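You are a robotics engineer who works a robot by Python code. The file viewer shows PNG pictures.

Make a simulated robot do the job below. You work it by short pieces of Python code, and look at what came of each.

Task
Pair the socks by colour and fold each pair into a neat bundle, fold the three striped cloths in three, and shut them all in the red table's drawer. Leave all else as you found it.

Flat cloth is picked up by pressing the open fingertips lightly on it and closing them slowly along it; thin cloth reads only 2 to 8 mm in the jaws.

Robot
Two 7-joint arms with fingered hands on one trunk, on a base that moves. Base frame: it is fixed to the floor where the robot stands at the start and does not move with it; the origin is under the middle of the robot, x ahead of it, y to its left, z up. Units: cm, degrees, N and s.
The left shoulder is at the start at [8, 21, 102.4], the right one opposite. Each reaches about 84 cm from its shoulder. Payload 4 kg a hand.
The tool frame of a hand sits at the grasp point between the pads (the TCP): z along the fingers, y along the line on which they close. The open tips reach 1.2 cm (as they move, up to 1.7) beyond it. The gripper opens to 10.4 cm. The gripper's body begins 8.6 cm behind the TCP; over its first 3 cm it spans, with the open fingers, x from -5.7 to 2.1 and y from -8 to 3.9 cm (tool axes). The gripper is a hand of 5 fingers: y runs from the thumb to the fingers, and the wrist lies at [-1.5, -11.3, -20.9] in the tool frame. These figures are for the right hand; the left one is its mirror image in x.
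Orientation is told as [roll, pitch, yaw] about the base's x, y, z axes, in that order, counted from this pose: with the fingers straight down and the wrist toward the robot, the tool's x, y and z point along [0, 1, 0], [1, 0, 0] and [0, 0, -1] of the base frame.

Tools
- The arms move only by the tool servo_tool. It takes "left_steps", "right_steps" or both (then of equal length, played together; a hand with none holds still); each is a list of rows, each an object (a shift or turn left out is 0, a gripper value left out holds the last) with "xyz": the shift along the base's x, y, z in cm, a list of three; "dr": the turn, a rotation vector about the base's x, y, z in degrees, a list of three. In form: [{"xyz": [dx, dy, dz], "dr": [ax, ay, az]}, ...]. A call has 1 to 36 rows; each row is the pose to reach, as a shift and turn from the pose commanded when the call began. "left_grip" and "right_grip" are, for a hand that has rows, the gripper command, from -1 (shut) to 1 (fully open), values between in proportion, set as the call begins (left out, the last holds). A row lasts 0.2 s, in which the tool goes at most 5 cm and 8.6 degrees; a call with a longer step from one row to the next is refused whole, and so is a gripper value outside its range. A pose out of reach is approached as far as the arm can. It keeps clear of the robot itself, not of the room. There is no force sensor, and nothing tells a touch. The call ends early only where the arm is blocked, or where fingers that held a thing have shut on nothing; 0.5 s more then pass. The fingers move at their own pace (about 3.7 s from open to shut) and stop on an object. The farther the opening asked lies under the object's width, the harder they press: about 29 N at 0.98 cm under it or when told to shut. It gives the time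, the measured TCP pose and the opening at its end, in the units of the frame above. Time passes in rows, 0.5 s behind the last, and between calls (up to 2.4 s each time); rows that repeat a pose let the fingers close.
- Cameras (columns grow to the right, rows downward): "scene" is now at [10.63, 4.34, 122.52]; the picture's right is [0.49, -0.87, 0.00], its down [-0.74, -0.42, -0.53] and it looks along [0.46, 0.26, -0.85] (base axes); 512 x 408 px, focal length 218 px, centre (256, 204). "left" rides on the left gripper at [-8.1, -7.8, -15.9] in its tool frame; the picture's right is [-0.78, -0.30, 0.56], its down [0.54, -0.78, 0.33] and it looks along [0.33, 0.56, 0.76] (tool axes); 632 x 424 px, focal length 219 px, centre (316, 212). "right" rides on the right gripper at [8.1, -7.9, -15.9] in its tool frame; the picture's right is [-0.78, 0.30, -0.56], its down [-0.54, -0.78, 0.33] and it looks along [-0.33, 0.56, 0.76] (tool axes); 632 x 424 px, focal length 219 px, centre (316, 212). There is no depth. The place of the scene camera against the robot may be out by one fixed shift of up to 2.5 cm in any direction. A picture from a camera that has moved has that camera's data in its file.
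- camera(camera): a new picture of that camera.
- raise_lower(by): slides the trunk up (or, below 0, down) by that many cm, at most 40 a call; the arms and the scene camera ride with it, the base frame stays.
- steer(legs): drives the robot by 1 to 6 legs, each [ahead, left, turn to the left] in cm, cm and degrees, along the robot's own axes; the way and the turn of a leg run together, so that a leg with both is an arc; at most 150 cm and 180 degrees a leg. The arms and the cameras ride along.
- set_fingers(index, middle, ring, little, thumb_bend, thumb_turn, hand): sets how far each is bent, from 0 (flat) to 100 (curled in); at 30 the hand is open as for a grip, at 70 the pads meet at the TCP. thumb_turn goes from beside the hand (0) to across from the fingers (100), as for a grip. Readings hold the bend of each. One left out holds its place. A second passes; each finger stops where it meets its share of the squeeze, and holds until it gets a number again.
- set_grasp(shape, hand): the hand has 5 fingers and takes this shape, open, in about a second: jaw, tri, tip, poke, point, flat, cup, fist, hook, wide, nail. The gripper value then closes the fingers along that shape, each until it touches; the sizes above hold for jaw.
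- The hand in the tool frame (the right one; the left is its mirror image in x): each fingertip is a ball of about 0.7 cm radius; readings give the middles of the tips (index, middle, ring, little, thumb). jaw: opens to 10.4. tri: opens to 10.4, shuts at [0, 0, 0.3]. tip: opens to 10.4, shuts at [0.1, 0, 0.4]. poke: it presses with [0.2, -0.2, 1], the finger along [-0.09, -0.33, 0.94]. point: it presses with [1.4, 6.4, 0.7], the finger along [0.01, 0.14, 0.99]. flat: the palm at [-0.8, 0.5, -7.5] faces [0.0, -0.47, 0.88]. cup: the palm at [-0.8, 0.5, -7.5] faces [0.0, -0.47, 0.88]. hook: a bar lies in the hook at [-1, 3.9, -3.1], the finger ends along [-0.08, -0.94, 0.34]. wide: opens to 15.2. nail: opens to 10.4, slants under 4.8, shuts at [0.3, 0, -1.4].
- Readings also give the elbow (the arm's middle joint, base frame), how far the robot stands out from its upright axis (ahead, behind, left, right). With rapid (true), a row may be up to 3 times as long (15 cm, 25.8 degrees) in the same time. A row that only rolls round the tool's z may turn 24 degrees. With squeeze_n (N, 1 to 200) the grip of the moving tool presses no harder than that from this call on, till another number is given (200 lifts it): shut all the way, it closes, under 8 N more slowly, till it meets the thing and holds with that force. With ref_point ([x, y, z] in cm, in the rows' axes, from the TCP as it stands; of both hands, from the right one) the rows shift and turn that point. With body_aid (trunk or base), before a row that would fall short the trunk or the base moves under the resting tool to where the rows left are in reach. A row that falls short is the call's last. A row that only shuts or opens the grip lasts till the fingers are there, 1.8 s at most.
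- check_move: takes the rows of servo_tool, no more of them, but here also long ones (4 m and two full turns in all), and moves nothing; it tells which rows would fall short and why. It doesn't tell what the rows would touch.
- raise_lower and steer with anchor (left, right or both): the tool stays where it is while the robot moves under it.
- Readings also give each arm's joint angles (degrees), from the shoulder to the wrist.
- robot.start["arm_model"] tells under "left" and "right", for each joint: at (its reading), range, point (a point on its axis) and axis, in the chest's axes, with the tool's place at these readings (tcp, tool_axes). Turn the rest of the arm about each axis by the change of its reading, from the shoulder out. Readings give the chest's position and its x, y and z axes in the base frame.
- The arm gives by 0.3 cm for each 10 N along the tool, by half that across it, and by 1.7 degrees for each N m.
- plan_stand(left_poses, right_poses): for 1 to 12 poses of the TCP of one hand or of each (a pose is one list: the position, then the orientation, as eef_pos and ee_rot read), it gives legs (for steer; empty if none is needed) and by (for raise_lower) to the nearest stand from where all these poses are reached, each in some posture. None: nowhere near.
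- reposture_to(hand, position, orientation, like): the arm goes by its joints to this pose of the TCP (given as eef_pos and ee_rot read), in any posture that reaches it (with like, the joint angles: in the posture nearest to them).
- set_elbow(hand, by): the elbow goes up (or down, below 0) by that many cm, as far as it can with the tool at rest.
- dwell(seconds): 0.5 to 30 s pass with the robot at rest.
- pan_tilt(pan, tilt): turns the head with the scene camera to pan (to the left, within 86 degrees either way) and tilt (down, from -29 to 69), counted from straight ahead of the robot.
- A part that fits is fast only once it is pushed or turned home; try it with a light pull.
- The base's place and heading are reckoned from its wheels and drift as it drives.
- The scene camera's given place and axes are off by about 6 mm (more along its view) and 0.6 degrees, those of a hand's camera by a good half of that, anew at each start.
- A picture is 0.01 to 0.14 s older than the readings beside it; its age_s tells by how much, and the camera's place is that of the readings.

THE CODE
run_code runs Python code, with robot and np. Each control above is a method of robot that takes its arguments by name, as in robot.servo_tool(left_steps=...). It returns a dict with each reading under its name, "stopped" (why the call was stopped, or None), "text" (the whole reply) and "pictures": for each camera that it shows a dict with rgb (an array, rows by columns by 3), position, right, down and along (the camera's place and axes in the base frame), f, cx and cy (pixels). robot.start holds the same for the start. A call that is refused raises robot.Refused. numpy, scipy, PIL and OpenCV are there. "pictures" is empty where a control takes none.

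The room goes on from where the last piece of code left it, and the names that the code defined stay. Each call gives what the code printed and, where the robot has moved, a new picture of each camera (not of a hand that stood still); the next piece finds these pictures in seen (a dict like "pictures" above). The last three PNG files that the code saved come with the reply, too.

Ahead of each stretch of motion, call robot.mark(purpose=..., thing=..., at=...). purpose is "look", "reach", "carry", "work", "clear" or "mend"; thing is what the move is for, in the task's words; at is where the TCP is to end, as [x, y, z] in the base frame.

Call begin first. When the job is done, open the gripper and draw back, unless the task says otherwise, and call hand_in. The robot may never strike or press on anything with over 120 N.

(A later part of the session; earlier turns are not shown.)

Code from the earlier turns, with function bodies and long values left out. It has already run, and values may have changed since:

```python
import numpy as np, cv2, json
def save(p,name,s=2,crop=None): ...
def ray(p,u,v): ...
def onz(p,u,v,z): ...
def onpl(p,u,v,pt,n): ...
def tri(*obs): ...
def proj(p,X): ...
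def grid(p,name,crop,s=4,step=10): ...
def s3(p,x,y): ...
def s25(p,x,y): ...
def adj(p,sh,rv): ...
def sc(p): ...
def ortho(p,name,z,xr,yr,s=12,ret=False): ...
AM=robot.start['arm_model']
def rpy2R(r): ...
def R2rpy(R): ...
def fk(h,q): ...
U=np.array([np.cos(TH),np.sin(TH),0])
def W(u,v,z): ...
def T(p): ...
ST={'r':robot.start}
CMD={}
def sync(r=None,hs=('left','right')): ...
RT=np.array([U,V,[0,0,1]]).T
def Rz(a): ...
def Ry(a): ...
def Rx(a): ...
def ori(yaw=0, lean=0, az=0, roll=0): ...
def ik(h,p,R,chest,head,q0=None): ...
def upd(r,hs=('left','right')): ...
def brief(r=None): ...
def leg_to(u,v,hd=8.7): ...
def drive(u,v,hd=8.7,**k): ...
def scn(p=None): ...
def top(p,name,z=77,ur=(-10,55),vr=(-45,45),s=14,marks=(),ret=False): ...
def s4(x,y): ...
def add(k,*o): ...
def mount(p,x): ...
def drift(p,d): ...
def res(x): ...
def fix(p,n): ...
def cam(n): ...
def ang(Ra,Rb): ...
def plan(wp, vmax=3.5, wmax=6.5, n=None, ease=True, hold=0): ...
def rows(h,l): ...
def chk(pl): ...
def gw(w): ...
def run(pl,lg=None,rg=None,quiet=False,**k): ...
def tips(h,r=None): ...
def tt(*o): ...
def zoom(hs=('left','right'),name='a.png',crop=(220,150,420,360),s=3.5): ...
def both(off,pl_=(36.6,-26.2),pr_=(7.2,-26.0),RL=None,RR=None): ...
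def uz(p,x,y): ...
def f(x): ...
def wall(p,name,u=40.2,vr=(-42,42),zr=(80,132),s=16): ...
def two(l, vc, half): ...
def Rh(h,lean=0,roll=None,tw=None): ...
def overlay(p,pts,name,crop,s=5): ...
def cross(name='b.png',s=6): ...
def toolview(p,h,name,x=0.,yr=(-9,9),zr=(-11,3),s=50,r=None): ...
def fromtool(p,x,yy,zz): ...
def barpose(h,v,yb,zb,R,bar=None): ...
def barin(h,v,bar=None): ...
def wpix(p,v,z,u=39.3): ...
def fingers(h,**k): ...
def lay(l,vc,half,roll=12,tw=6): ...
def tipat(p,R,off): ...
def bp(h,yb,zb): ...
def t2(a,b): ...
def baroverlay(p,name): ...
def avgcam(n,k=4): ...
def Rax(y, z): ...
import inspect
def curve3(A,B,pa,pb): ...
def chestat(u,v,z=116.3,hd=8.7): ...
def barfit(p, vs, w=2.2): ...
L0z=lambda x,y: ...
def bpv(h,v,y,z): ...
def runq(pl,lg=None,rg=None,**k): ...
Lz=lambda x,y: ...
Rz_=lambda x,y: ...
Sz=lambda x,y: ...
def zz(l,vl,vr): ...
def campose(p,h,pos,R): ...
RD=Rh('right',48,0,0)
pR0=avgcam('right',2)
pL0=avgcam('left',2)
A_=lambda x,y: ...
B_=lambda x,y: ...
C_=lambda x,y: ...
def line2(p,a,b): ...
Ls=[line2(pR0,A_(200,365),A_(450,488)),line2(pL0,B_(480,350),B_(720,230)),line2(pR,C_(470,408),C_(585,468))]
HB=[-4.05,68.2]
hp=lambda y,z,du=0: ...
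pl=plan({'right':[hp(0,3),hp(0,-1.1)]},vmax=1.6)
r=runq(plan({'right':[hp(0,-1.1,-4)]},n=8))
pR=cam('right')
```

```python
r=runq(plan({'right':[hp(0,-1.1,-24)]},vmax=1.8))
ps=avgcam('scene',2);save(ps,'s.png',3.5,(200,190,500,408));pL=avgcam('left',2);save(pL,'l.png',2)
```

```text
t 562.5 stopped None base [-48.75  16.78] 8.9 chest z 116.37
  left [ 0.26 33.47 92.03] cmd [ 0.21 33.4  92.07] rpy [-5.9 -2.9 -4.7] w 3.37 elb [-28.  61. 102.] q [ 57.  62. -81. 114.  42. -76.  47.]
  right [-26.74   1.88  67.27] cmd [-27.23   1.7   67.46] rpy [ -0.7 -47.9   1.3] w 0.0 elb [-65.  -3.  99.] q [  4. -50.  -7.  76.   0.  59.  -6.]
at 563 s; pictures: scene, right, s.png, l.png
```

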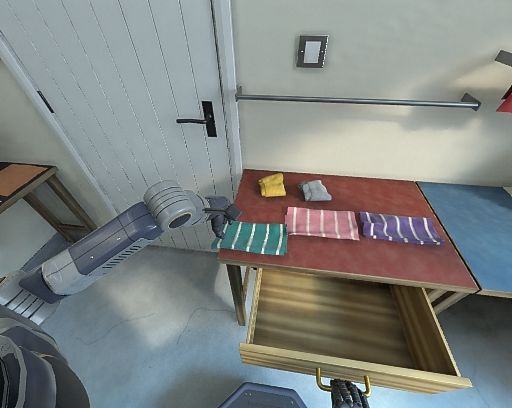

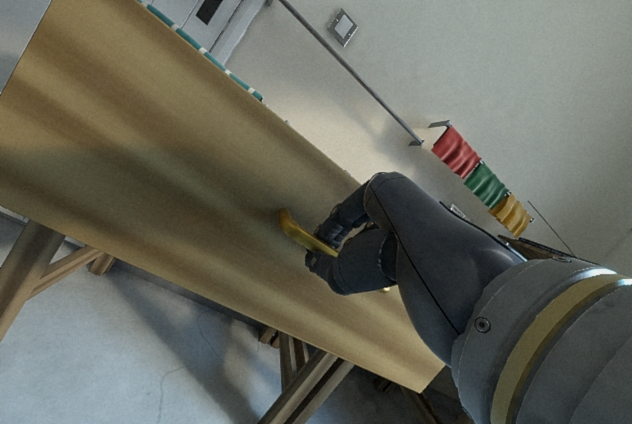

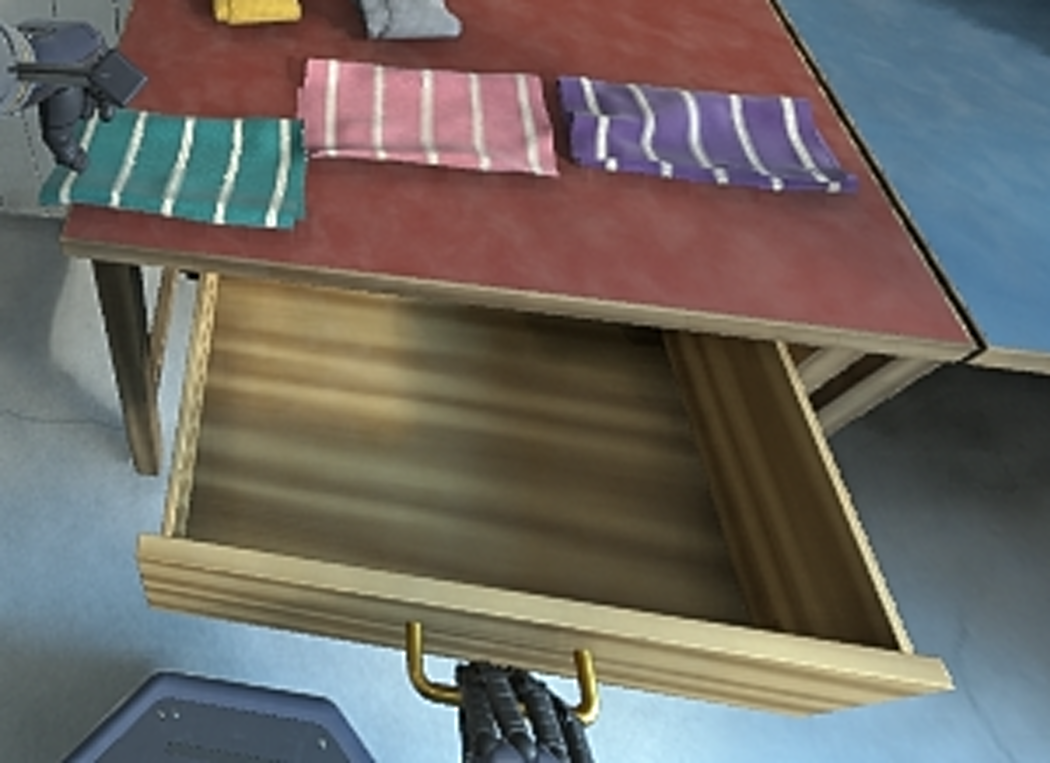

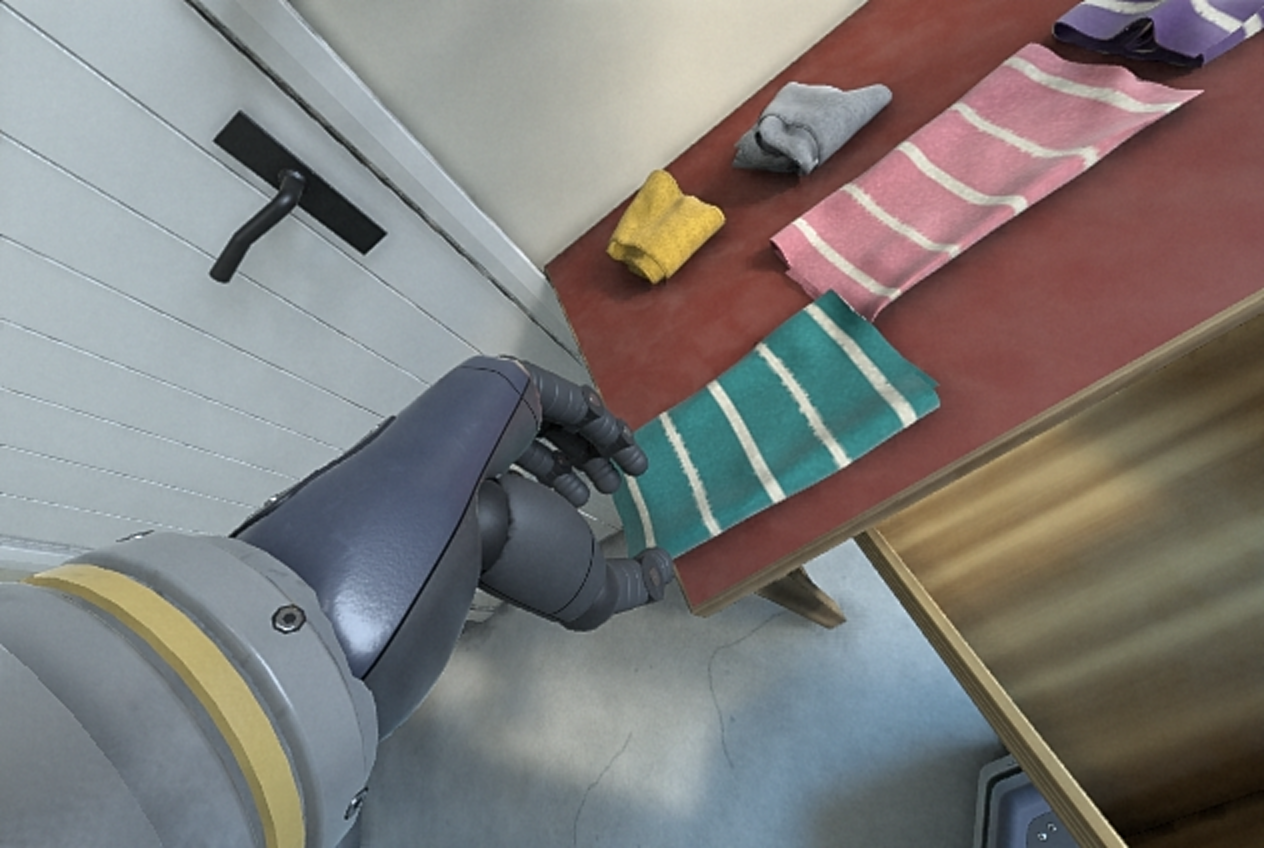

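```python
c=robot.check_move(right_steps=rows('right',plan({'right':[hp(0,-1.1,-34)]},n=6)['right']));print(c['text'][:200])
for D in(27,30,33):
    r=runq(plan({'right':[hp(0,-1.1,-D)]},n=4,ease=False))
    dev=T(r['right_eef_pos'])[0]-T(CMD['right'][0])[0];print(D,dev)
    if dev>.85 or r['stopped']: break
ps=avgcam('scene',2);save(ps,'s.png',3.5,(200,190,512,408));pL=avgcam('left',2);save(pL,'l.png',2)
```

```text
every row is in reach
right fingertips at the last pose, as now bent (base frame): [[8.5, 21.7, 67.5], [8.5, 20.5, 67.3], [8.8, 18.7, 67.8], [8.5, 17.0, 69.0], [7.9, 21.3, 66.9]]
t 563.7 stopped None base [-48.74  16.78] 8.9 chest z 116.36
  left [ 0.25 33.47 92.03] cmd [ 0.21 33.4  92.07] rpy [-5.9 -2.9 -4.7] w 3.37 elb [-28.  61. 102.] q [ 57.  62. -81. 114.  42. -76.  47.]
  right [-29.82   1.89  67.28] cmd [-30.23   1.7   67.46] rpy [ -0.8 -47.9   1.4] w 0.0 elb [-66.  -3. 100.] q [  4. -53.  -7.  74.   0.  64.  -6.]
27 0.41563405509577933
t 565.0 stopped None base [-48.74  16.78] 8.9 chest z 116.37
  left [ 0.25 33.48 92.03] cmd [ 0.21 33.4  92.07] rpy [-5.9 -2.9 -4.7] w 3.37 elb [-28.  61. 102.] q [ 57.  62. -81. 114.  42. -76.  47.]
  right [-32.75   1.93  67.29] cmd [-33.23   1.7   67.46] rpy [ -1.  -48.    1.6] w 0.0 elb [-67.  -3. 101.] q [  4. -55.  -7.  72.   0.  68.  -6.]
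30 0.48698484704924994
t 566.3 stopped None base [-48.69  16.78] 8.9 chest z 116.35
  left [ 0.55 33.45 91.91] cmd [ 0.21 33.4  92.07] rpy [-5.9 -2.8 -4.6] w 3.37 elb [-28.  61. 102.] q [ 57.  62. -81. 115.  42. -77.  47.]
  right [-33.39   1.69  67.16] cmd [-36.23   1.7   67.46] rpy [ -1.4 -48.5   1.8] w 0.0 elb [-67.  -3. 101.] q [  3. -55.  -7.  70.   0.  72.  -6.]
33 2.843972444282457
at 566 s; pictures: scene, right, s.png, l.png
```

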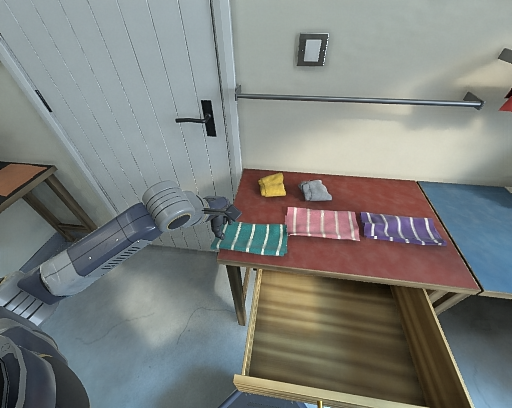

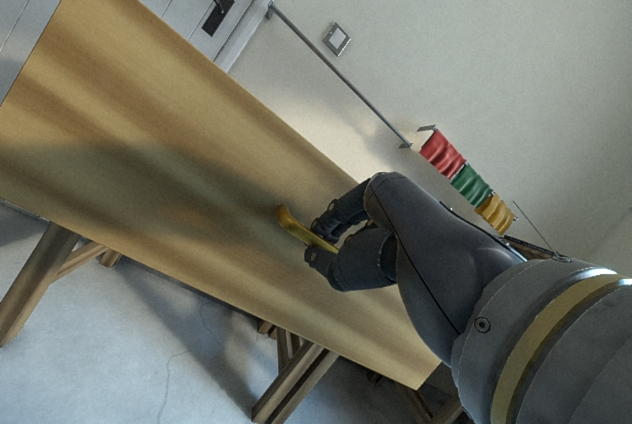

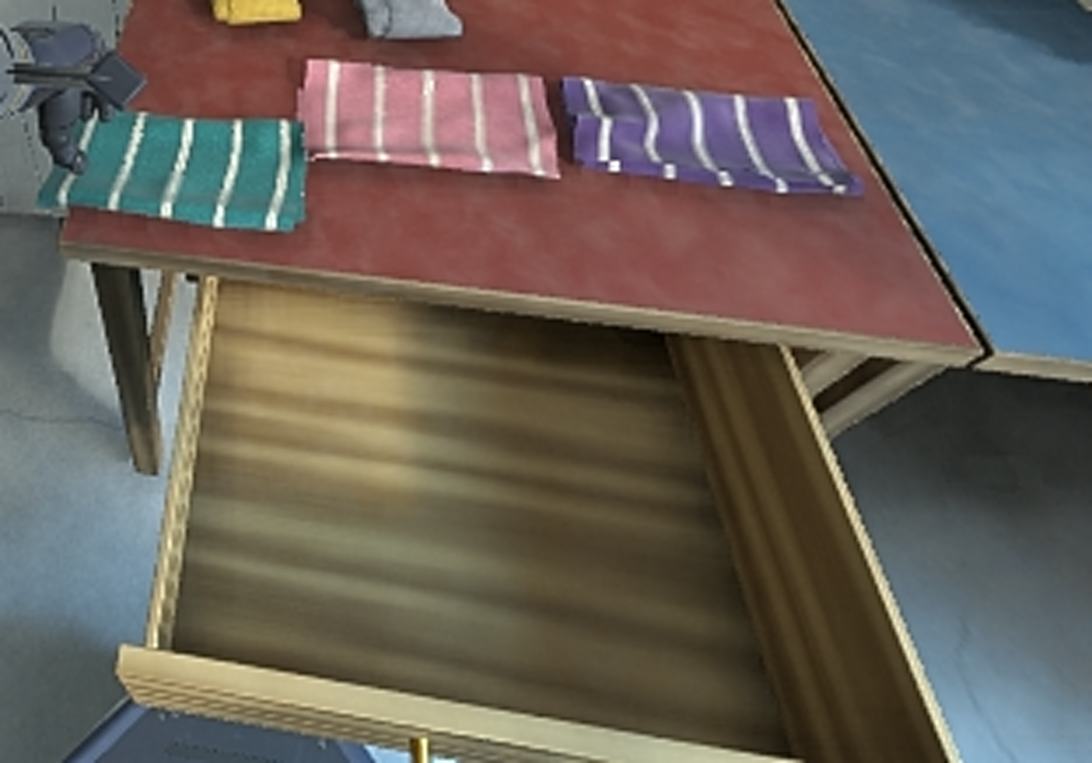

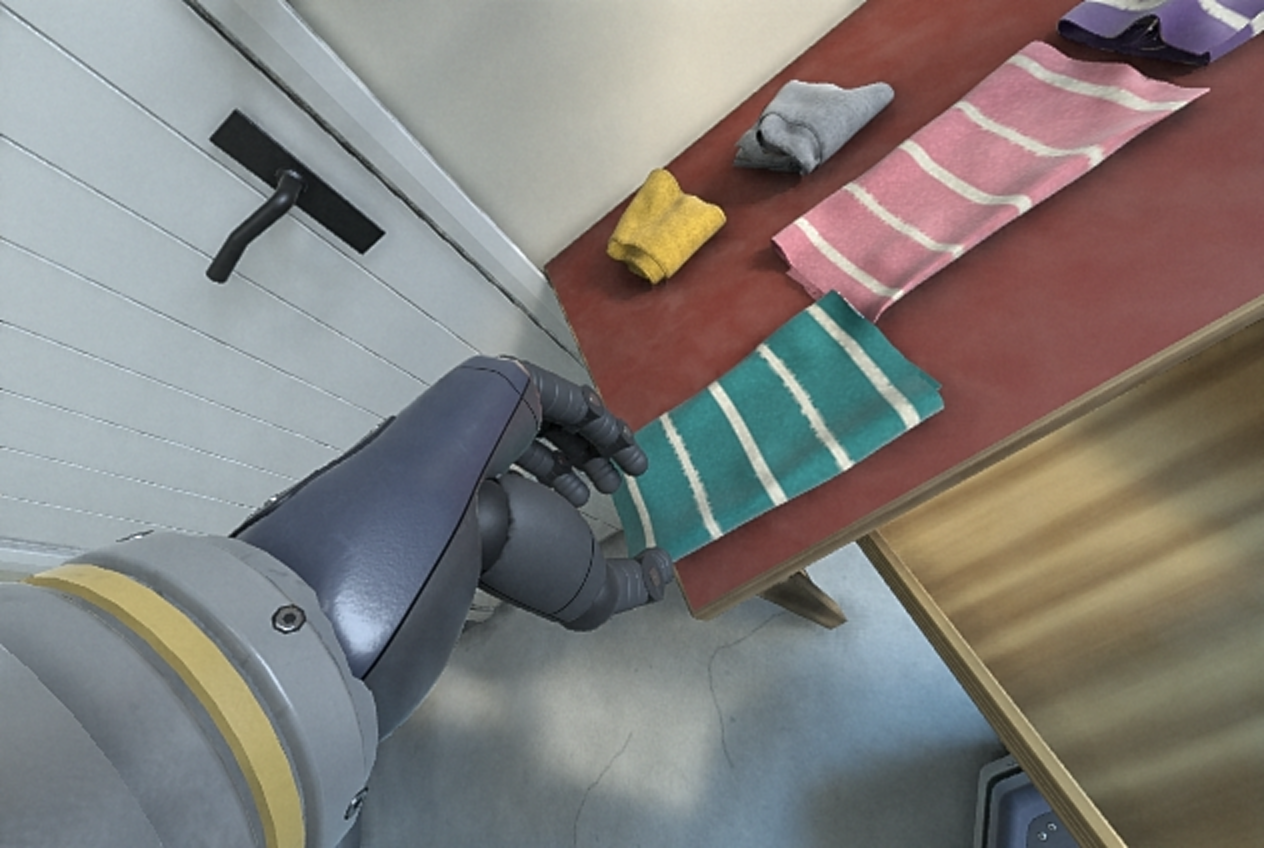

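```python
r=robot.servo_tool(right_steps=[{'xyz':list(U*0.3)}]*2);ST['r']=r;brief(r)
print(T(r['right_eef_pos']))
```

```text
t 566.8 stopped None base [-48.74  16.78] 8.9 chest z 116.36
  left [ 0.43 33.42 91.94] cmd [ 0.21 33.4  92.07] rpy [-5.9 -2.8 -4.7] w 3.37 elb [-29.  61. 102.] q [ 57.  62. -81. 115.  42. -77.  47.]
  right [-33.41   1.69  67.16] cmd [-36.23   1.7   67.46] rpy [ -1.4 -48.4   1.8] w 0.0 elb [-67.  -3. 101.] q [  3. -55.  -7.  70.   0.  71.  -6.]
[-33.41   1.69  67.16]
at 567 s; pictures: scene
```

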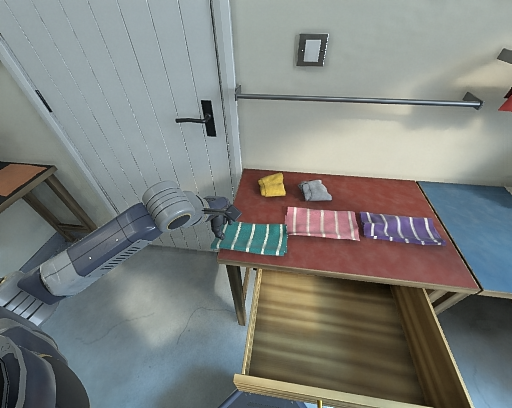

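```python
def cmdoff(h):
    c=robot.check_move(**{h+'_steps':[{'xyz':[0,0,0]}]})
    k=[k for k in c if k.startswith(h+' fingertips')][0]
    return np.array([T(t) for t in c[k]])-tips(h)
print(cmdoff('right').round(2));print(cmdoff('left').round(2))
```

```text
[[-2.55  0.07  0.23]
 [-2.55  0.09  0.32]
 [-2.54  0.14  0.23]
 [-2.67  0.13  0.23]
 [-2.64  0.07  0.33]]
[[-0.14 -0.    0.07]
 [-0.2  -0.03  0.11]
 [-0.21 -0.09  0.2 ]
 [-0.18 -0.01  0.2 ]
 [-0.23  0.01  0.1 ]]
at 567 s; pictures: scene
```

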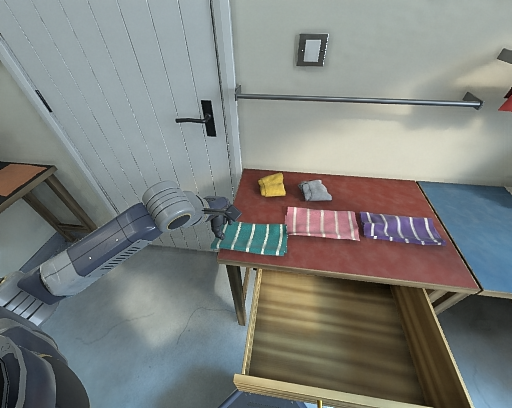

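```python
CMD['right']=(CMD['right'][0]+U*0.3,CMD['right'][1])
r=runq(plan({'right':[hp(0,-1.1,-30)]},n=4))
print(cmdoff('right').round(2))
```

```text
t 567.9 stopped None base [-49.07  16.75] 8.7 chest z 116.38
  left [ 0.14 33.39 92.06] cmd [ 0.21 33.4  92.07] rpy [-5.9 -2.9 -4.7] w 3.37 elb [-28.  61. 102.] q [ 57.  62. -81. 114.  42. -76.  47.]
  right [-33.01   1.73  67.22] cmd [-33.23   1.7   67.46] rpy [ -1.3 -47.8   1.6] w 0.0 elb [-67.  -3. 101.] q [  4. -55.  -7.  72.   0.  68.  -7.]
[[-0.14 -0.    0.3 ]
 [-0.33 -0.    0.21]
 [-0.3  -0.03  0.27]
 [-0.22  0.06  0.14]
 [-0.31  0.01  0.18]]
at 568 s; pictures: scene, right
```

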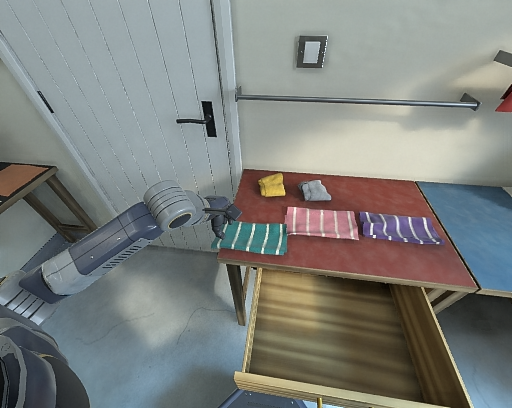

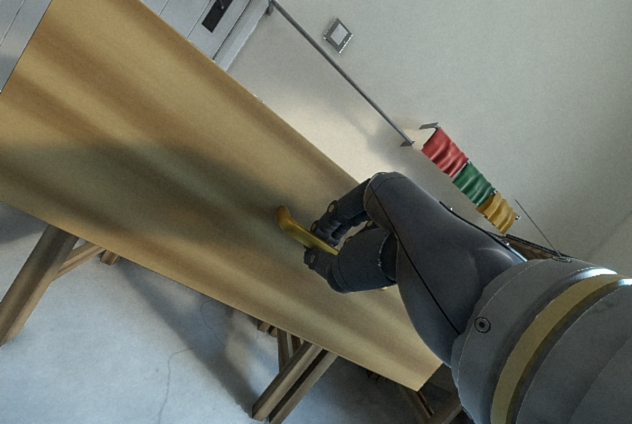

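```python
ps=avgcam('scene',3);pL=avgcam('left',3)
top(ps,'a.png',73.5,(-36,4),(-32,32),15);top(pL,'b.png',73.5,(-36,4),(-32,32),15)
def onv(p,x,y,v):
    c=T(p['position']);d=ray(p,x,y);d=d[1] if isinstance(d,tuple) else d;d=RT.T@d;return c+d*(v-c[1])/d[1]
for v in(-23.5,-24.5):print([onv(ps,x,y,v).round(1) for x,y in[(391,287),(427,405)]],[onv(ps,x,y,v).round(1) for x,y in[(421,289),(468,405)]])
save(ps,'s.png',4,(220,250,480,408))
```

```text
[array([  4.7, -23.5,  61. ]), array([-27. , -23.5,  60.6])] [array([ -2.8, -23.5,  76.1]), array([-27.7, -23.5,  75.9])]
[array([  5.7, -24.5,  59.2]), array([-26.8, -24.5,  58.7])] [array([ -2. , -24.5,  74.7]), array([-27.5, -24.5,  74.5])]
at 568 s; pictures: a.png, b.png, s.png
```

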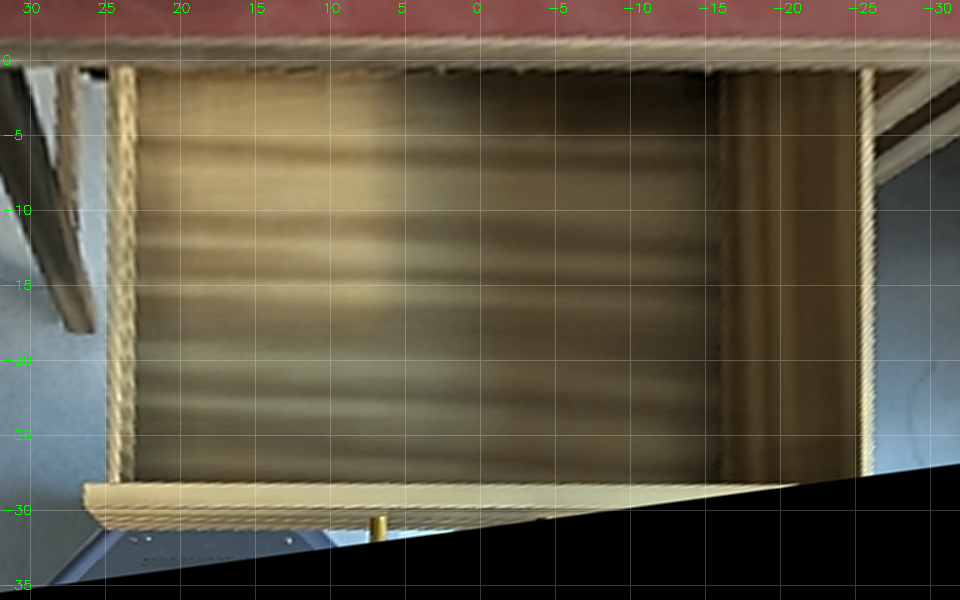

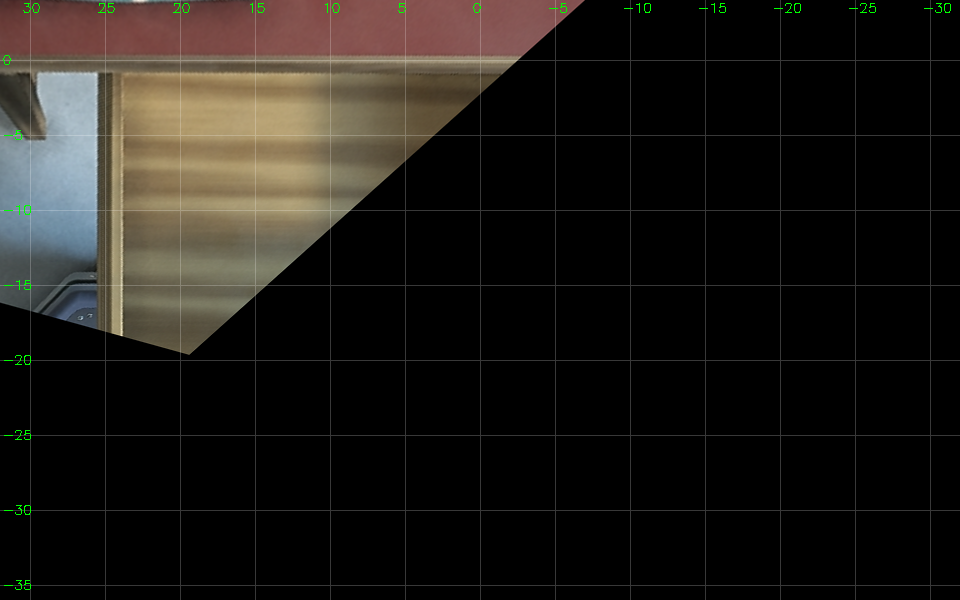

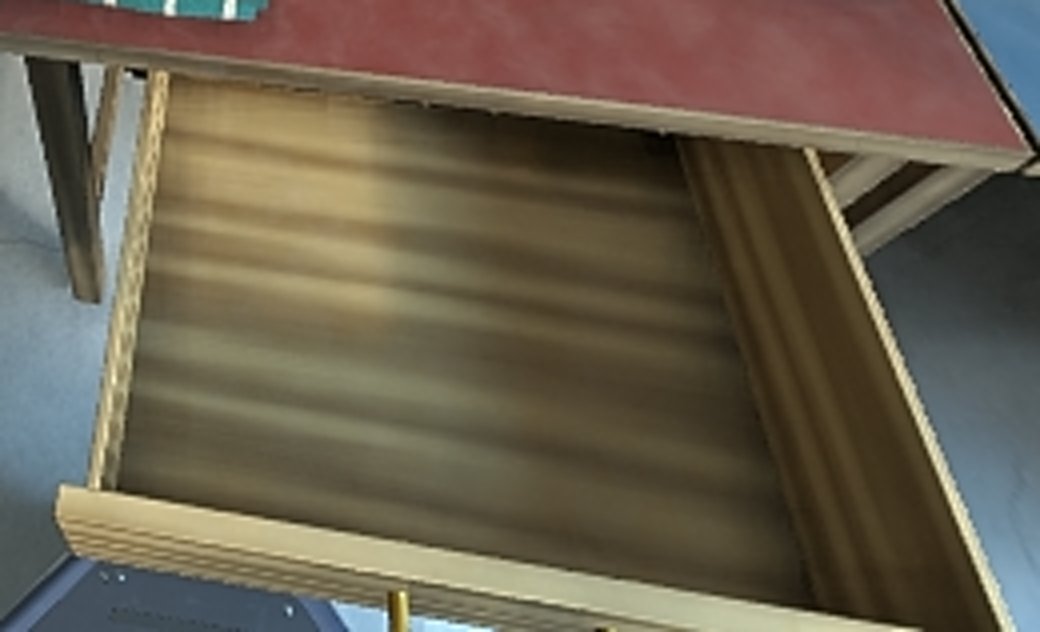

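```python
def Rp(h,p,yaw=0,roll=0):
    # palm-up: z points +u, pitched p below level; y (thumb->fingers) down. yaw>0: fingers point inward
    s=1 if h=='right' else -1
    a=np.radians(p);z=np.array([np.cos(a),0,-np.sin(a)]);y=np.array([-np.sin(a),0,-np.cos(a)])
    return RT@Rz(s*yaw)@np.c_[np.cross(y,z),y,z]@Rz(s*roll)
rng=np.random.default_rng(0)
def sols(h,p,R,ch,n=14):
    lo,hi=np.array(AM[h]['range']).T;out=[]
    for i in range(n):
        q0=np.r_[rng.uniform(-10,50),rng.uniform(0,50),rng.uniform(-70,0),rng.uniform(60,110),rng.uniform(-150,150),rng.uniform(-60,60),rng.uniform(-160,160)]
        q,e,pts=ik(h,W(*p),R,ch,8.7,q0)
        if e<.1: out.append((round(float(np.min(np.minimum(q-lo,hi-q)))),q.round(0).tolist(),T(pts[3]).round(0).tolist()))
    return sorted(out,reverse=True)
ch=chestat(-49,17)
for h,v in(('right',18),('left',37.5)):
    for p_,pos in((25,(-2.3,v,78.2)),(55,(7,v,80))):
        print(h,p_);[print('  ',s) for s in sols(h,pos,Rp(h,p_),ch)[:5]]
```

```text
right 25
   (31, [4.0, 74.0, -116.0, 92.0, 42.0, -72.0, -74.0], [-12.0, -8.0, 109.0])
   (29, [12.0, 47.0, -92.0, 92.0, 20.0, -86.0, -98.0], [-20.0, -10.0, 96.0])
   (27, [-16.0, 17.0, -34.0, 92.0, -12.0, -88.0, -131.0], [-34.0, -3.0, 87.0])
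   (27, [-19.0, 16.0, -30.0, 92.0, -13.0, -88.0, -132.0], [-34.0, -3.0, 87.0])
   (26, [-1.0, 22.0, -56.0, 92.0, -5.0, -89.0, -123.0], [-30.0, -5.0, 88.0])
right 55
   (31, [-1.0, 72.0, -85.0, 51.0, -105.0, 84.0, 52.0], [-12.0, -5.0, 107.0])
   (25, [-3.0, 66.0, -71.0, 51.0, 61.0, -90.0, -130.0], [-14.0, -5.0, 103.0])
   (20, [-50.0, 61.0, 58.0, 51.0, 132.0, 95.0, 8.0], [-26.0, 17.0, 101.0])
   (19, [-7.0, 58.0, -51.0, 51.0, 43.0, -96.0, -135.0], [-16.0, -2.0, 100.0])
   (18, [-8.0, 57.0, -48.0, 51.0, -140.0, 97.0, 44.0], [-16.0, -2.0, 99.0])
left 25
   (22, [-63.0, 74.0, 125.0, 110.0, -30.0, -54.0, 105.0], [-29.0, 11.0, 109.0])
   (14, [46.0, 83.0, -132.0, 110.0, -150.0, 52.0, 97.0], [-21.0, 60.0, 114.0])
   (0, [90.0, -28.0, -73.0, 110.0, 164.0, 75.0, -24.0], [-43.0, 23.0, 90.0])
   (0, [90.0, -28.0, -73.0, 110.0, 164.0, 75.0, -24.0], [-43.0, 23.0, 90.0])
   (0, [76.0, -13.0, -71.0, 110.0, -9.0, -78.0, 172.0], [-44.0, 32.0, 87.0])
left 55
   (33, [34.0, 74.0, -95.0, 70.0, -102.0, 82.0, 38.0], [-18.0, 56.0, 108.0])
   (20, [32.0, 60.0, -73.0, 70.0, 57.0, -95.0, -148.0], [-20.0, 53.0, 101.0])
   (18, [31.0, 58.0, -70.0, 70.0, -126.0, 97.0, 31.0], [-20.0, 53.0, 100.0])
   (16, [30.0, 55.0, -66.0, 70.0, 50.0, -99.0, -150.0], [-21.0, 52.0, 99.0])
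   (10, [24.0, 48.0, -49.0, 70.0, -144.0, 105.0, 23.0], [-22.0, 48.0, 95.0])
at 568 s; pictures: none, as the robot has not moved
```

```python
top(ps,'a.png',77.75,(-6,48),(-42,44),12);top(pL,'b.png',77.75,(-6,48),(-42,44),12)
print(ST['r']['left_fingertips'])
```

```text
[[-0.61, 2.42, 0.39], [1.14, 2.39, 0.35], [2.87, 2.51, 0.07], [4.16, 2.75, -1.16], [0.03, -2.47, 0.32]]
at 568 s; pictures: a.png, b.png
```

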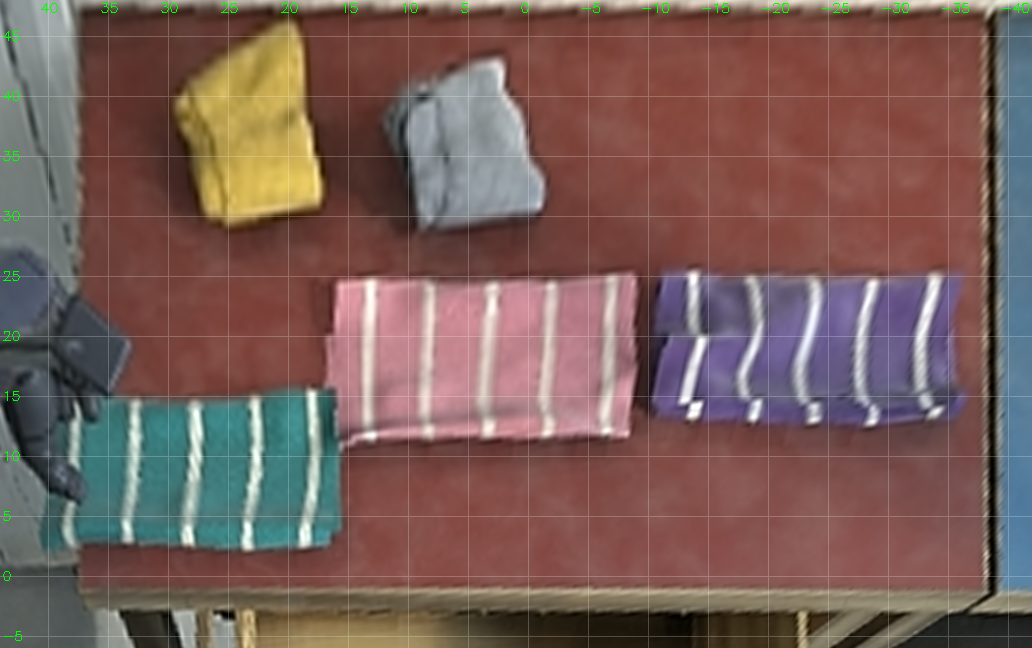

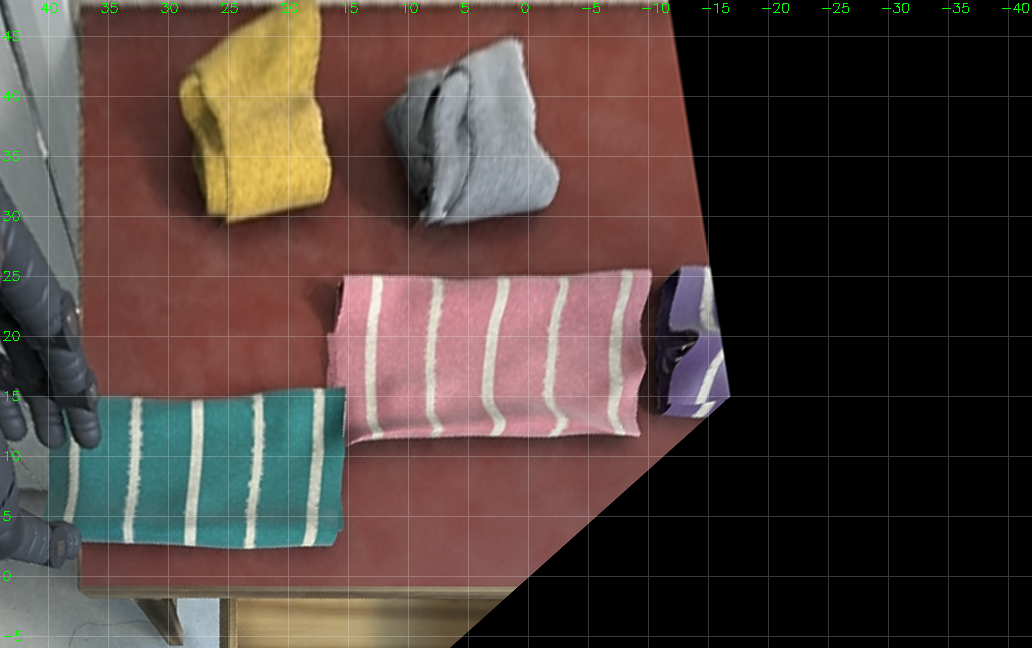

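```python
def ftip(h,u,v,z,R,y=4.2):   # TCP pose that puts the index/middle tips' line at (u,z)
    return tipat((u,v,z),R,[0,y,.4])
RS={h:Rh(h,0,1,0) for h in('left','right')}
robot.mark(purpose='clear',thing="red table's drawer handle",at=list(W(-10,-8,92)))
n=6
pl={'right':[CMD['right']]*n,'left':plan({'left':[ftip('left',8.3,27.5,84,RS['left'])]},n=n)['left']}
r=run(pl,gw(7),gw(3.2),quiet=True)
robot.mark(purpose='reach',thing='teal folded cloth',at=list(W(*ftip('left',8.3,27.5,79.3,RS['left'])[0])))
plR=plan({'right':[hp(0,2.6,-30),((-37,0.5,78),Rh('right',35,0,0)),((-31,-3,86),Rh('right',20,1,0)),((-12,-12,90),Rh('right',8,1,0)),((2,-19,88),Rh('right',2,1,0))]},vmax=3.6,wmax=6)['right']
n=len(plR);plL=plan({'left':[ftip('left',8.3,27.5,80.5,RS['left']),ftip('left',8.3,27.5,79.3,RS['left'])]},n=n)['left']
c=robot.check_move(right_steps=rows('right',plR),left_steps=rows('left',plL));print(c['text'][:700],n);brief(r)
```

```text
right hand would fall short: row 9, 10, 11, 12, 13, 14, 15, 16, 17, 18, 19 (row 9: joint 1, 2 at its end (1 is at the shoulder); short by 3.5 cm and 2.0 degrees; another posture of the arm reaches the last pose; with body_aid the robot looks for a place from which the rows are in reach)
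left fingertips at the last pose, as now bent (base frame): [[49.4, 53.1, 79.3], [49.1, 54.7, 79.3], [48.9, 56.4, 79.6], [48.8, 58.0, 80.9], [40.9, 52.4, 79.4]]
right fingertips at the last pose, as now bent (base frame): [[52.2, 7.7, 87.7], [52.5, 6.1, 87.8], [52.7, 4.4, 88.0], [53.2, 3.0, 89.2], [47.6, 6.4, 87.6]] 19
t 570.2 stopped None base [-48.96  16.75] 9.0 chest z 116.4
  left [ 4.13 27.51 84.44] cmd [ 4.1  27.51 84.4 ] rpy [-1.2  0.1 -0.1] w 6.93 elb [-22.  55. 100.] q [ 38.  58. -86.  98.  28. -76.  58.]
  right [-33.22   1.72  67.48] cmd [-33.23   1.7   67.46] rpy [  0.1 -48.1  -0. ] w 3.14 elb [-67.  -3. 101.] q [  4. -56.  -7.  72.   1.  69.  -6.]
at 570 s; pictures: scene, right, left
```

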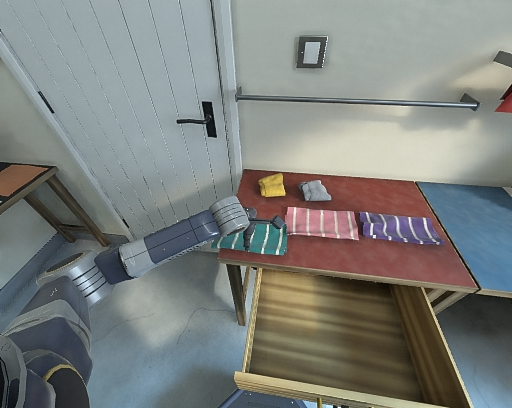

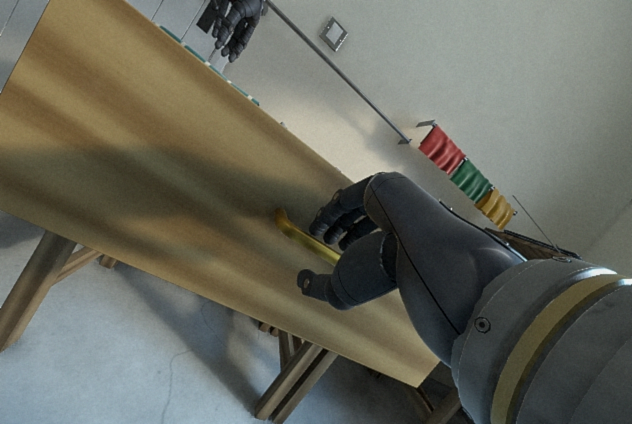

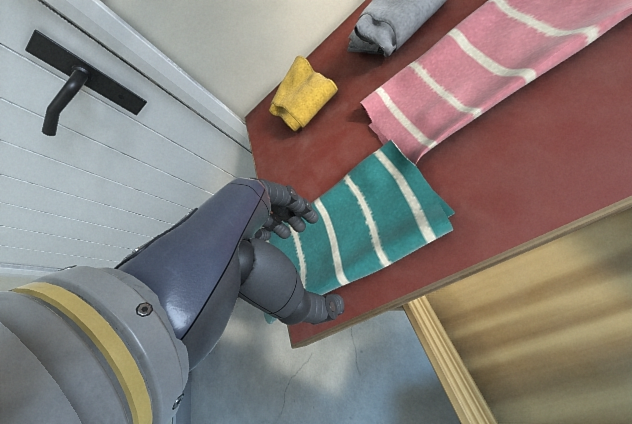

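```python
opts={'a':[hp(0,2.4,-30),((-35,1,77),Rh('right',48,0,0)),((-29,-1,80.5),Rh('right',46,0,0)),((-14,-9,83),Rh('right',35,1,0)),((2,-19,87),Rh('right',8,1,0))],
'b':[hp(0,2.4,-30),((-35,-3,77),Rh('right',40,0,0)),((-29,-8,80),Rh('right',36,0,0)),((-14,-15,83),Rh('right',28,1,0)),((2,-20,87),Rh('right',8,1,0))],
'c':[hp(0,2.4,-30),((-35,1,76),Rh('right',30,0,0)),((-29,-1,79),Rh('right',25,0,0)),((-14,-9,81),Rh('right',25,1,0)),((2,-19,86),Rh('right',8,1,0))]}
for k,o in opts.items():
    p_=plan({'right':o},vmax=3.6,wmax=6)['right'];c=robot.check_move(right_steps=rows('right',p_));print(k,len(p_),c['text'].split('\n')[0][:300])
```

```text
a 18 right hand would fall short: row 10, 11, 12, 13, 14, 15, 16, 17, 18 (row 10: joint 1, 2 at its end (1 is at the shoulder); short by 2.4 cm and 2.0 degrees; another posture of the arm reaches the last pose; with body_aid the robot looks for a place from which the rows are in reach)
b 18 right hand would fall short: row 8, 9, 10, 11, 12, 13, 14, 15, 16, 17, 18 (row 8: joint 1, 2 at its end (1 is at the shoulder); short by 0.9 cm and 1.0 degrees; another posture of the arm reaches the last pose; with body_aid the robot looks for a place from which the rows are in reach)
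c 19 right hand would fall short: row 10, 11, 12, 13, 14, 15, 16, 17, 18, 19 (row 10: joint 1, 2 at its end (1 is at the shoulder); short by 2.4 cm and 0.0 degrees; another posture of the arm reaches the last pose; with body_aid the robot looks for a place from which the rows are in reach)
at 570 s; pictures: scene
```

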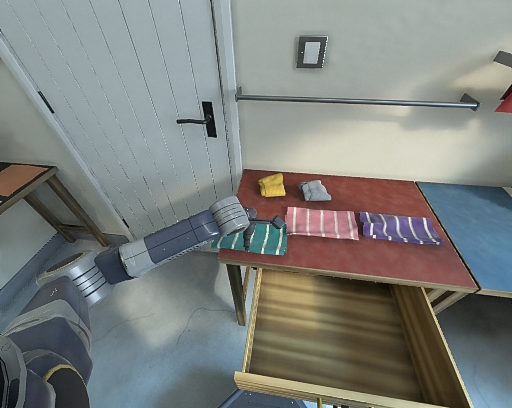

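```python
def tryp(h,o,**k):
    p_=plan({h:o},**{**dict(vmax=3.6,wmax=6),**k})[h];c=robot.check_move(**{h+'_steps':rows(h,p_)});print(len(p_),c['text'].split('\n')[0][:260]);return p_
opts={'d':[hp(0,2.4,-30),((-36,-10,74),Rh('right',40,0,-8)),((-33,-22,79),Rh('right',32,0,-15)),((-16,-26,83),Rh('right',22,1,-10)),((2,-23,86),Rh('right',6,1,0))],
'e':[hp(0,2.4,-30),((-34.5,0,76.5),Rh('right',62,0,0)),((-29,-1,80),Rh('right',68,0,0)),((-12,-8,82),Rh('right',55,1,0)),((4,-19,86),Rh('right',15,1,0))],
'f':[hp(0,2.4,-30),((-35,-1,76),Rh('right',40,0,20)),((-29,-3,79.5),Rh('right',35,0,35)),((-14,-10,82),Rh('right',25,1,25)),((2,-19,86),Rh('right',8,1,5))],
'g':[hp(0,2.4,-30),((-35,-8,76),Rh('right',55,0,0)),((-30,-16,80),Rh('right',55,0,0)),((-12,-22,82),Rh('right',40,1,0)),((4,-22,86),Rh('right',10,1,0))]}
for k,o in opts.items(): print(k,end=' ');tryp('right',o)
```

```text
d 21 right hand would fall short: row 8, 9, 10, 11, 12, 13, 14, 15, 16, 17, 18, 19, 20, 21 (row 8: joint 2, 6 at its end (1 is at the shoulder); short by 1.1 cm and 1.0 degrees; another posture of the arm reaches the last pose; with body_aid the robot looks for a p
e 19 every row is in reach
f 20 right hand would fall short: row 9, 10, 11, 12, 13, 14, 15, 16, 17, 18, 19, 20 (row 9: joint 1, 2 at its end (1 is at the shoulder); short by 1.4 cm and 1.0 degrees; another posture of the arm reaches the last pose; with body_aid the robot looks for a place fr
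g 20 every row is in reach
at 570 s; pictures: scene
```

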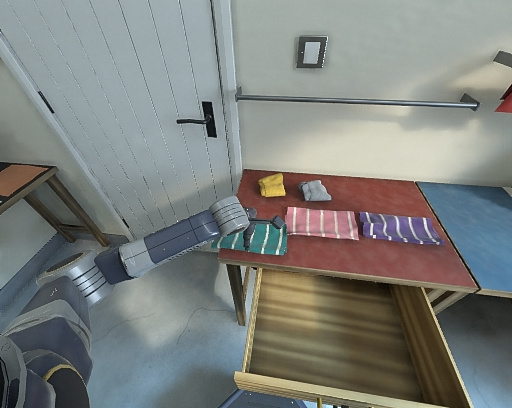

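```python
plR=plan({'right':opts['g']},vmax=3.6,wmax=6)['right'];n=len(plR)
plL=plan({'left':[ftip('left',8.3,27.5,79.3,RS['left'])]},n=8)['left']
plL2=[(p-U*d,R) for (p,R),d in zip([plL[-1]]*(n-8),np.linspace(0,1,n-8)**1.3*3.5)]
r=run({'left':plL+plL2,'right':plR},rg=gw(7))
print(tips('left').round(1))
pL=avgcam('left',2);ps=avgcam('scene',2);top(pL,'b.png',78.3,(-8,28),(0,44),20);save(pL,'l.png',2.5,(220,100,560,380))
```

```text
t 575.8 stopped None base [-48.96  16.75] 9.0 chest z 116.32
  left [ 0.7  27.51 79.7 ] cmd [ 0.6  27.51 79.7 ] rpy [-1.1  0.  -0.1] w 6.93 elb [-26.  56.  98.] q [ 44.  51. -95. 101.  19. -73.  62.]
  right [  3.97 -21.95  85.97] cmd [  4. -22.  86.] rpy [  0.9 -10.1   0.3] w 7.06 elb [-40. -32. 104.] q [-96. -66.  86.  95.  55. -43.  17.]
[[ 4.9 26.9 79.3]
 [ 4.9 28.6 79.3]
 [ 4.9 30.3 79.6]
 [ 5.1 31.9 80.9]
 [-3.6 27.5 79.4]]
at 576 s; pictures: scene, right, left, b.png, l.png
```

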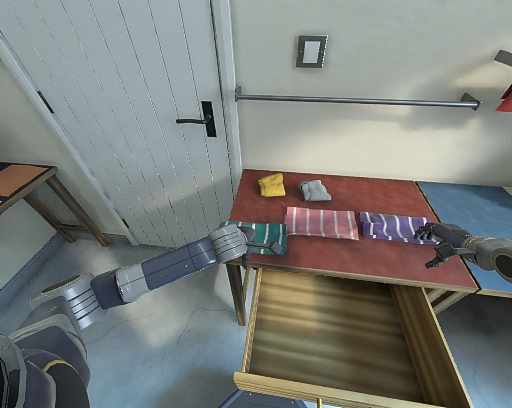

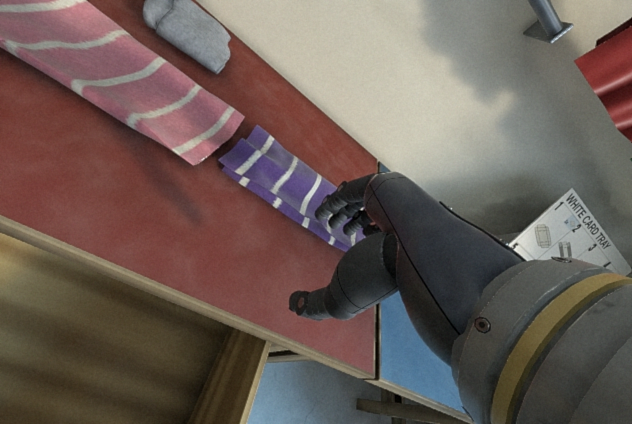

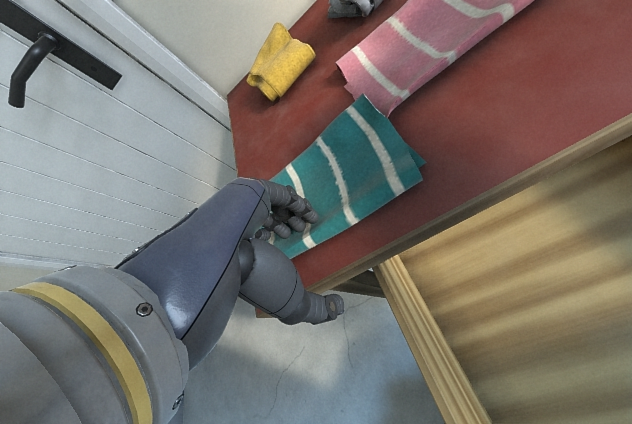

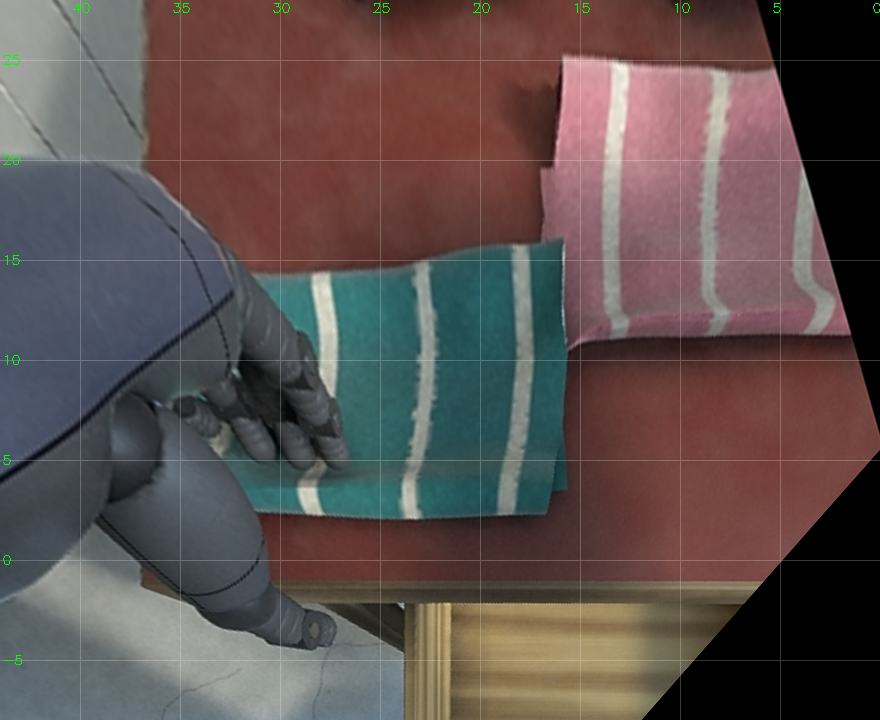

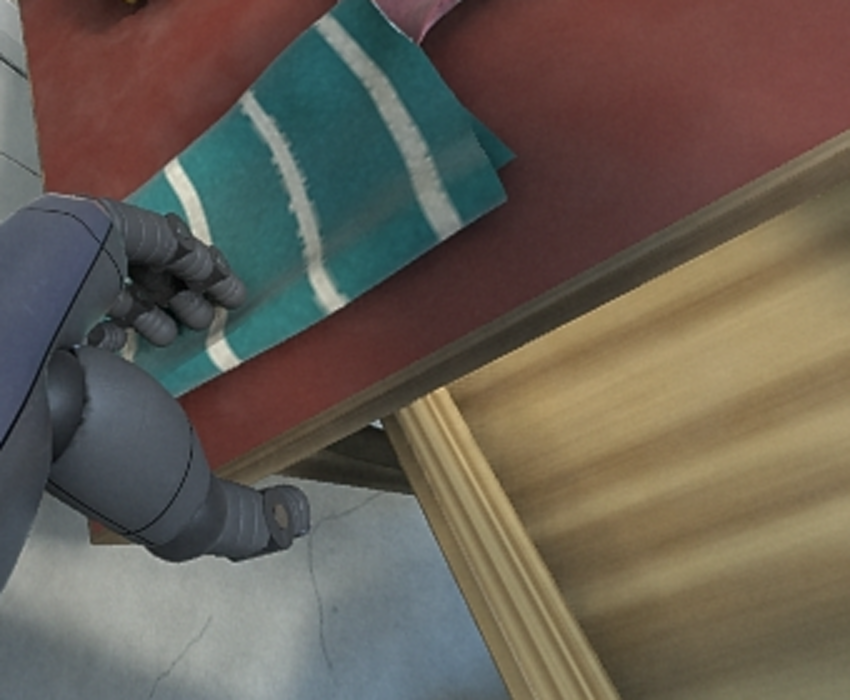

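```python
RS={h:Rh(h,-3,1,0) for h in('left','right')}
p,R=ftip('right',18.5,-22.3,87,RS['right'])
q,e,pts=ik('right',W(*p),R,np.array(ST['r']['chest position']),9.0,[25,50,-45,60,20,-60,20]);print(q.round(0),e,T(pts[3]))
p2,R2=ftip('right',18.5,-22.3,78.7,RS['right'])
q2,e2,pts=ik('right',W(*p2),R,np.array(ST['r']['chest position']),9.0,q);print(q2.round(0),e2,T(pts[3]))
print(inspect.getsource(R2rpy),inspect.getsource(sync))
```

```text
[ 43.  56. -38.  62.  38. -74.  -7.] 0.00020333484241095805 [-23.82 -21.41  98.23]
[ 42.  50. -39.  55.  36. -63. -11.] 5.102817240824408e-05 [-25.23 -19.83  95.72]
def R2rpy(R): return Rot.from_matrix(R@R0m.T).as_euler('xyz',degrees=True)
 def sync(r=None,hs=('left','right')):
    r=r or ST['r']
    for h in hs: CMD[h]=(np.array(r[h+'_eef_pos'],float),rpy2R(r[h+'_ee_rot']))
at 576 s; pictures: none, as the robot has not moved
```

```python
robot.mark(purpose='reach',thing='purple folded cloth',at=list(W(*p)))
r=robot.reposture_to(hand='right',position=[float(x) for x in W(*p)],orientation=[float(x) for x in R2rpy(R)],like=[float(x) for x in q]);ST['r']=r
CMD['right']=(W(*p),R);brief(r);print(cmdoff('right').round(2)[0],cmdoff('left').round(2)[0])
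robot.mark(purpose='mend',thing='teal folded cloth (press anew, lower)',at=list(W(*ftip('left',8.3,27.5,78.6,RS['left'])[0])))
r=run(plan({'left':[ftip('left',5.6,27.5,80.6,RS['left']),ftip('left',8.3,27.5,80.4,RS['left']),ftip('left',8.3,27.5,78.55,RS['left'])]},vmax=1.2))
print(tips('left').round(2),r['left_fingertips'])
```

```text
t 581.6 stopped None base [-48.96  16.75] 9.0 chest z 116.3
  left [ 0.7  27.53 79.69] cmd [ 0.6  27.51 79.7 ] rpy [-1.1  0.  -0.1] w 6.93 elb [-26.  56.  98.] q [ 44.  51. -95. 102.  19. -74.  62.]
  right [ 14.36 -22.33  87.59] cmd [ 14.33 -22.31  87.62] rpy [ 0.8  3.  -0.1] w 7.06 elb [-24. -21.  98.] q [ 42.  56. -37.  62.  37. -75.  -8.]
[-0.05  0.03 -0.03] [-0.04 -0.01  0.02]
t 583.7 stopped None base [-48.96  16.75] 9.0 chest z 116.37
  left [ 4.33 27.51 79.54] cmd [ 4.13 27.51 79.17] rpy [-0.9  2.  -0. ] w 6.86 elb [-23.  54.  99.] q [ 38.  54. -89.  92.  25. -71.  58.]
  right [ 14.29 -22.33  87.61] cmd [ 14.33 -22.31  87.62] rpy [ 0.9  3.  -0.1] w 7.06 elb [-24. -21.  98.] q [ 42.  56. -37.  62.  37. -74.  -8.]
[[ 8.34 26.87 78.96]
 [ 8.39 28.64 79.09]
 [ 8.54 30.28 79.33]
 [ 8.8  31.88 80.56]
 [ 0.01 27.5  79.38]] [[-0.63, 4.03, 0.45], [1.13, 4.07, 0.29], [2.77, 4.21, 0.02], [4.35, 4.43, -1.24], [-0.01, -4.31, 0.31]]
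at 584 s; pictures: scene, right, left
```

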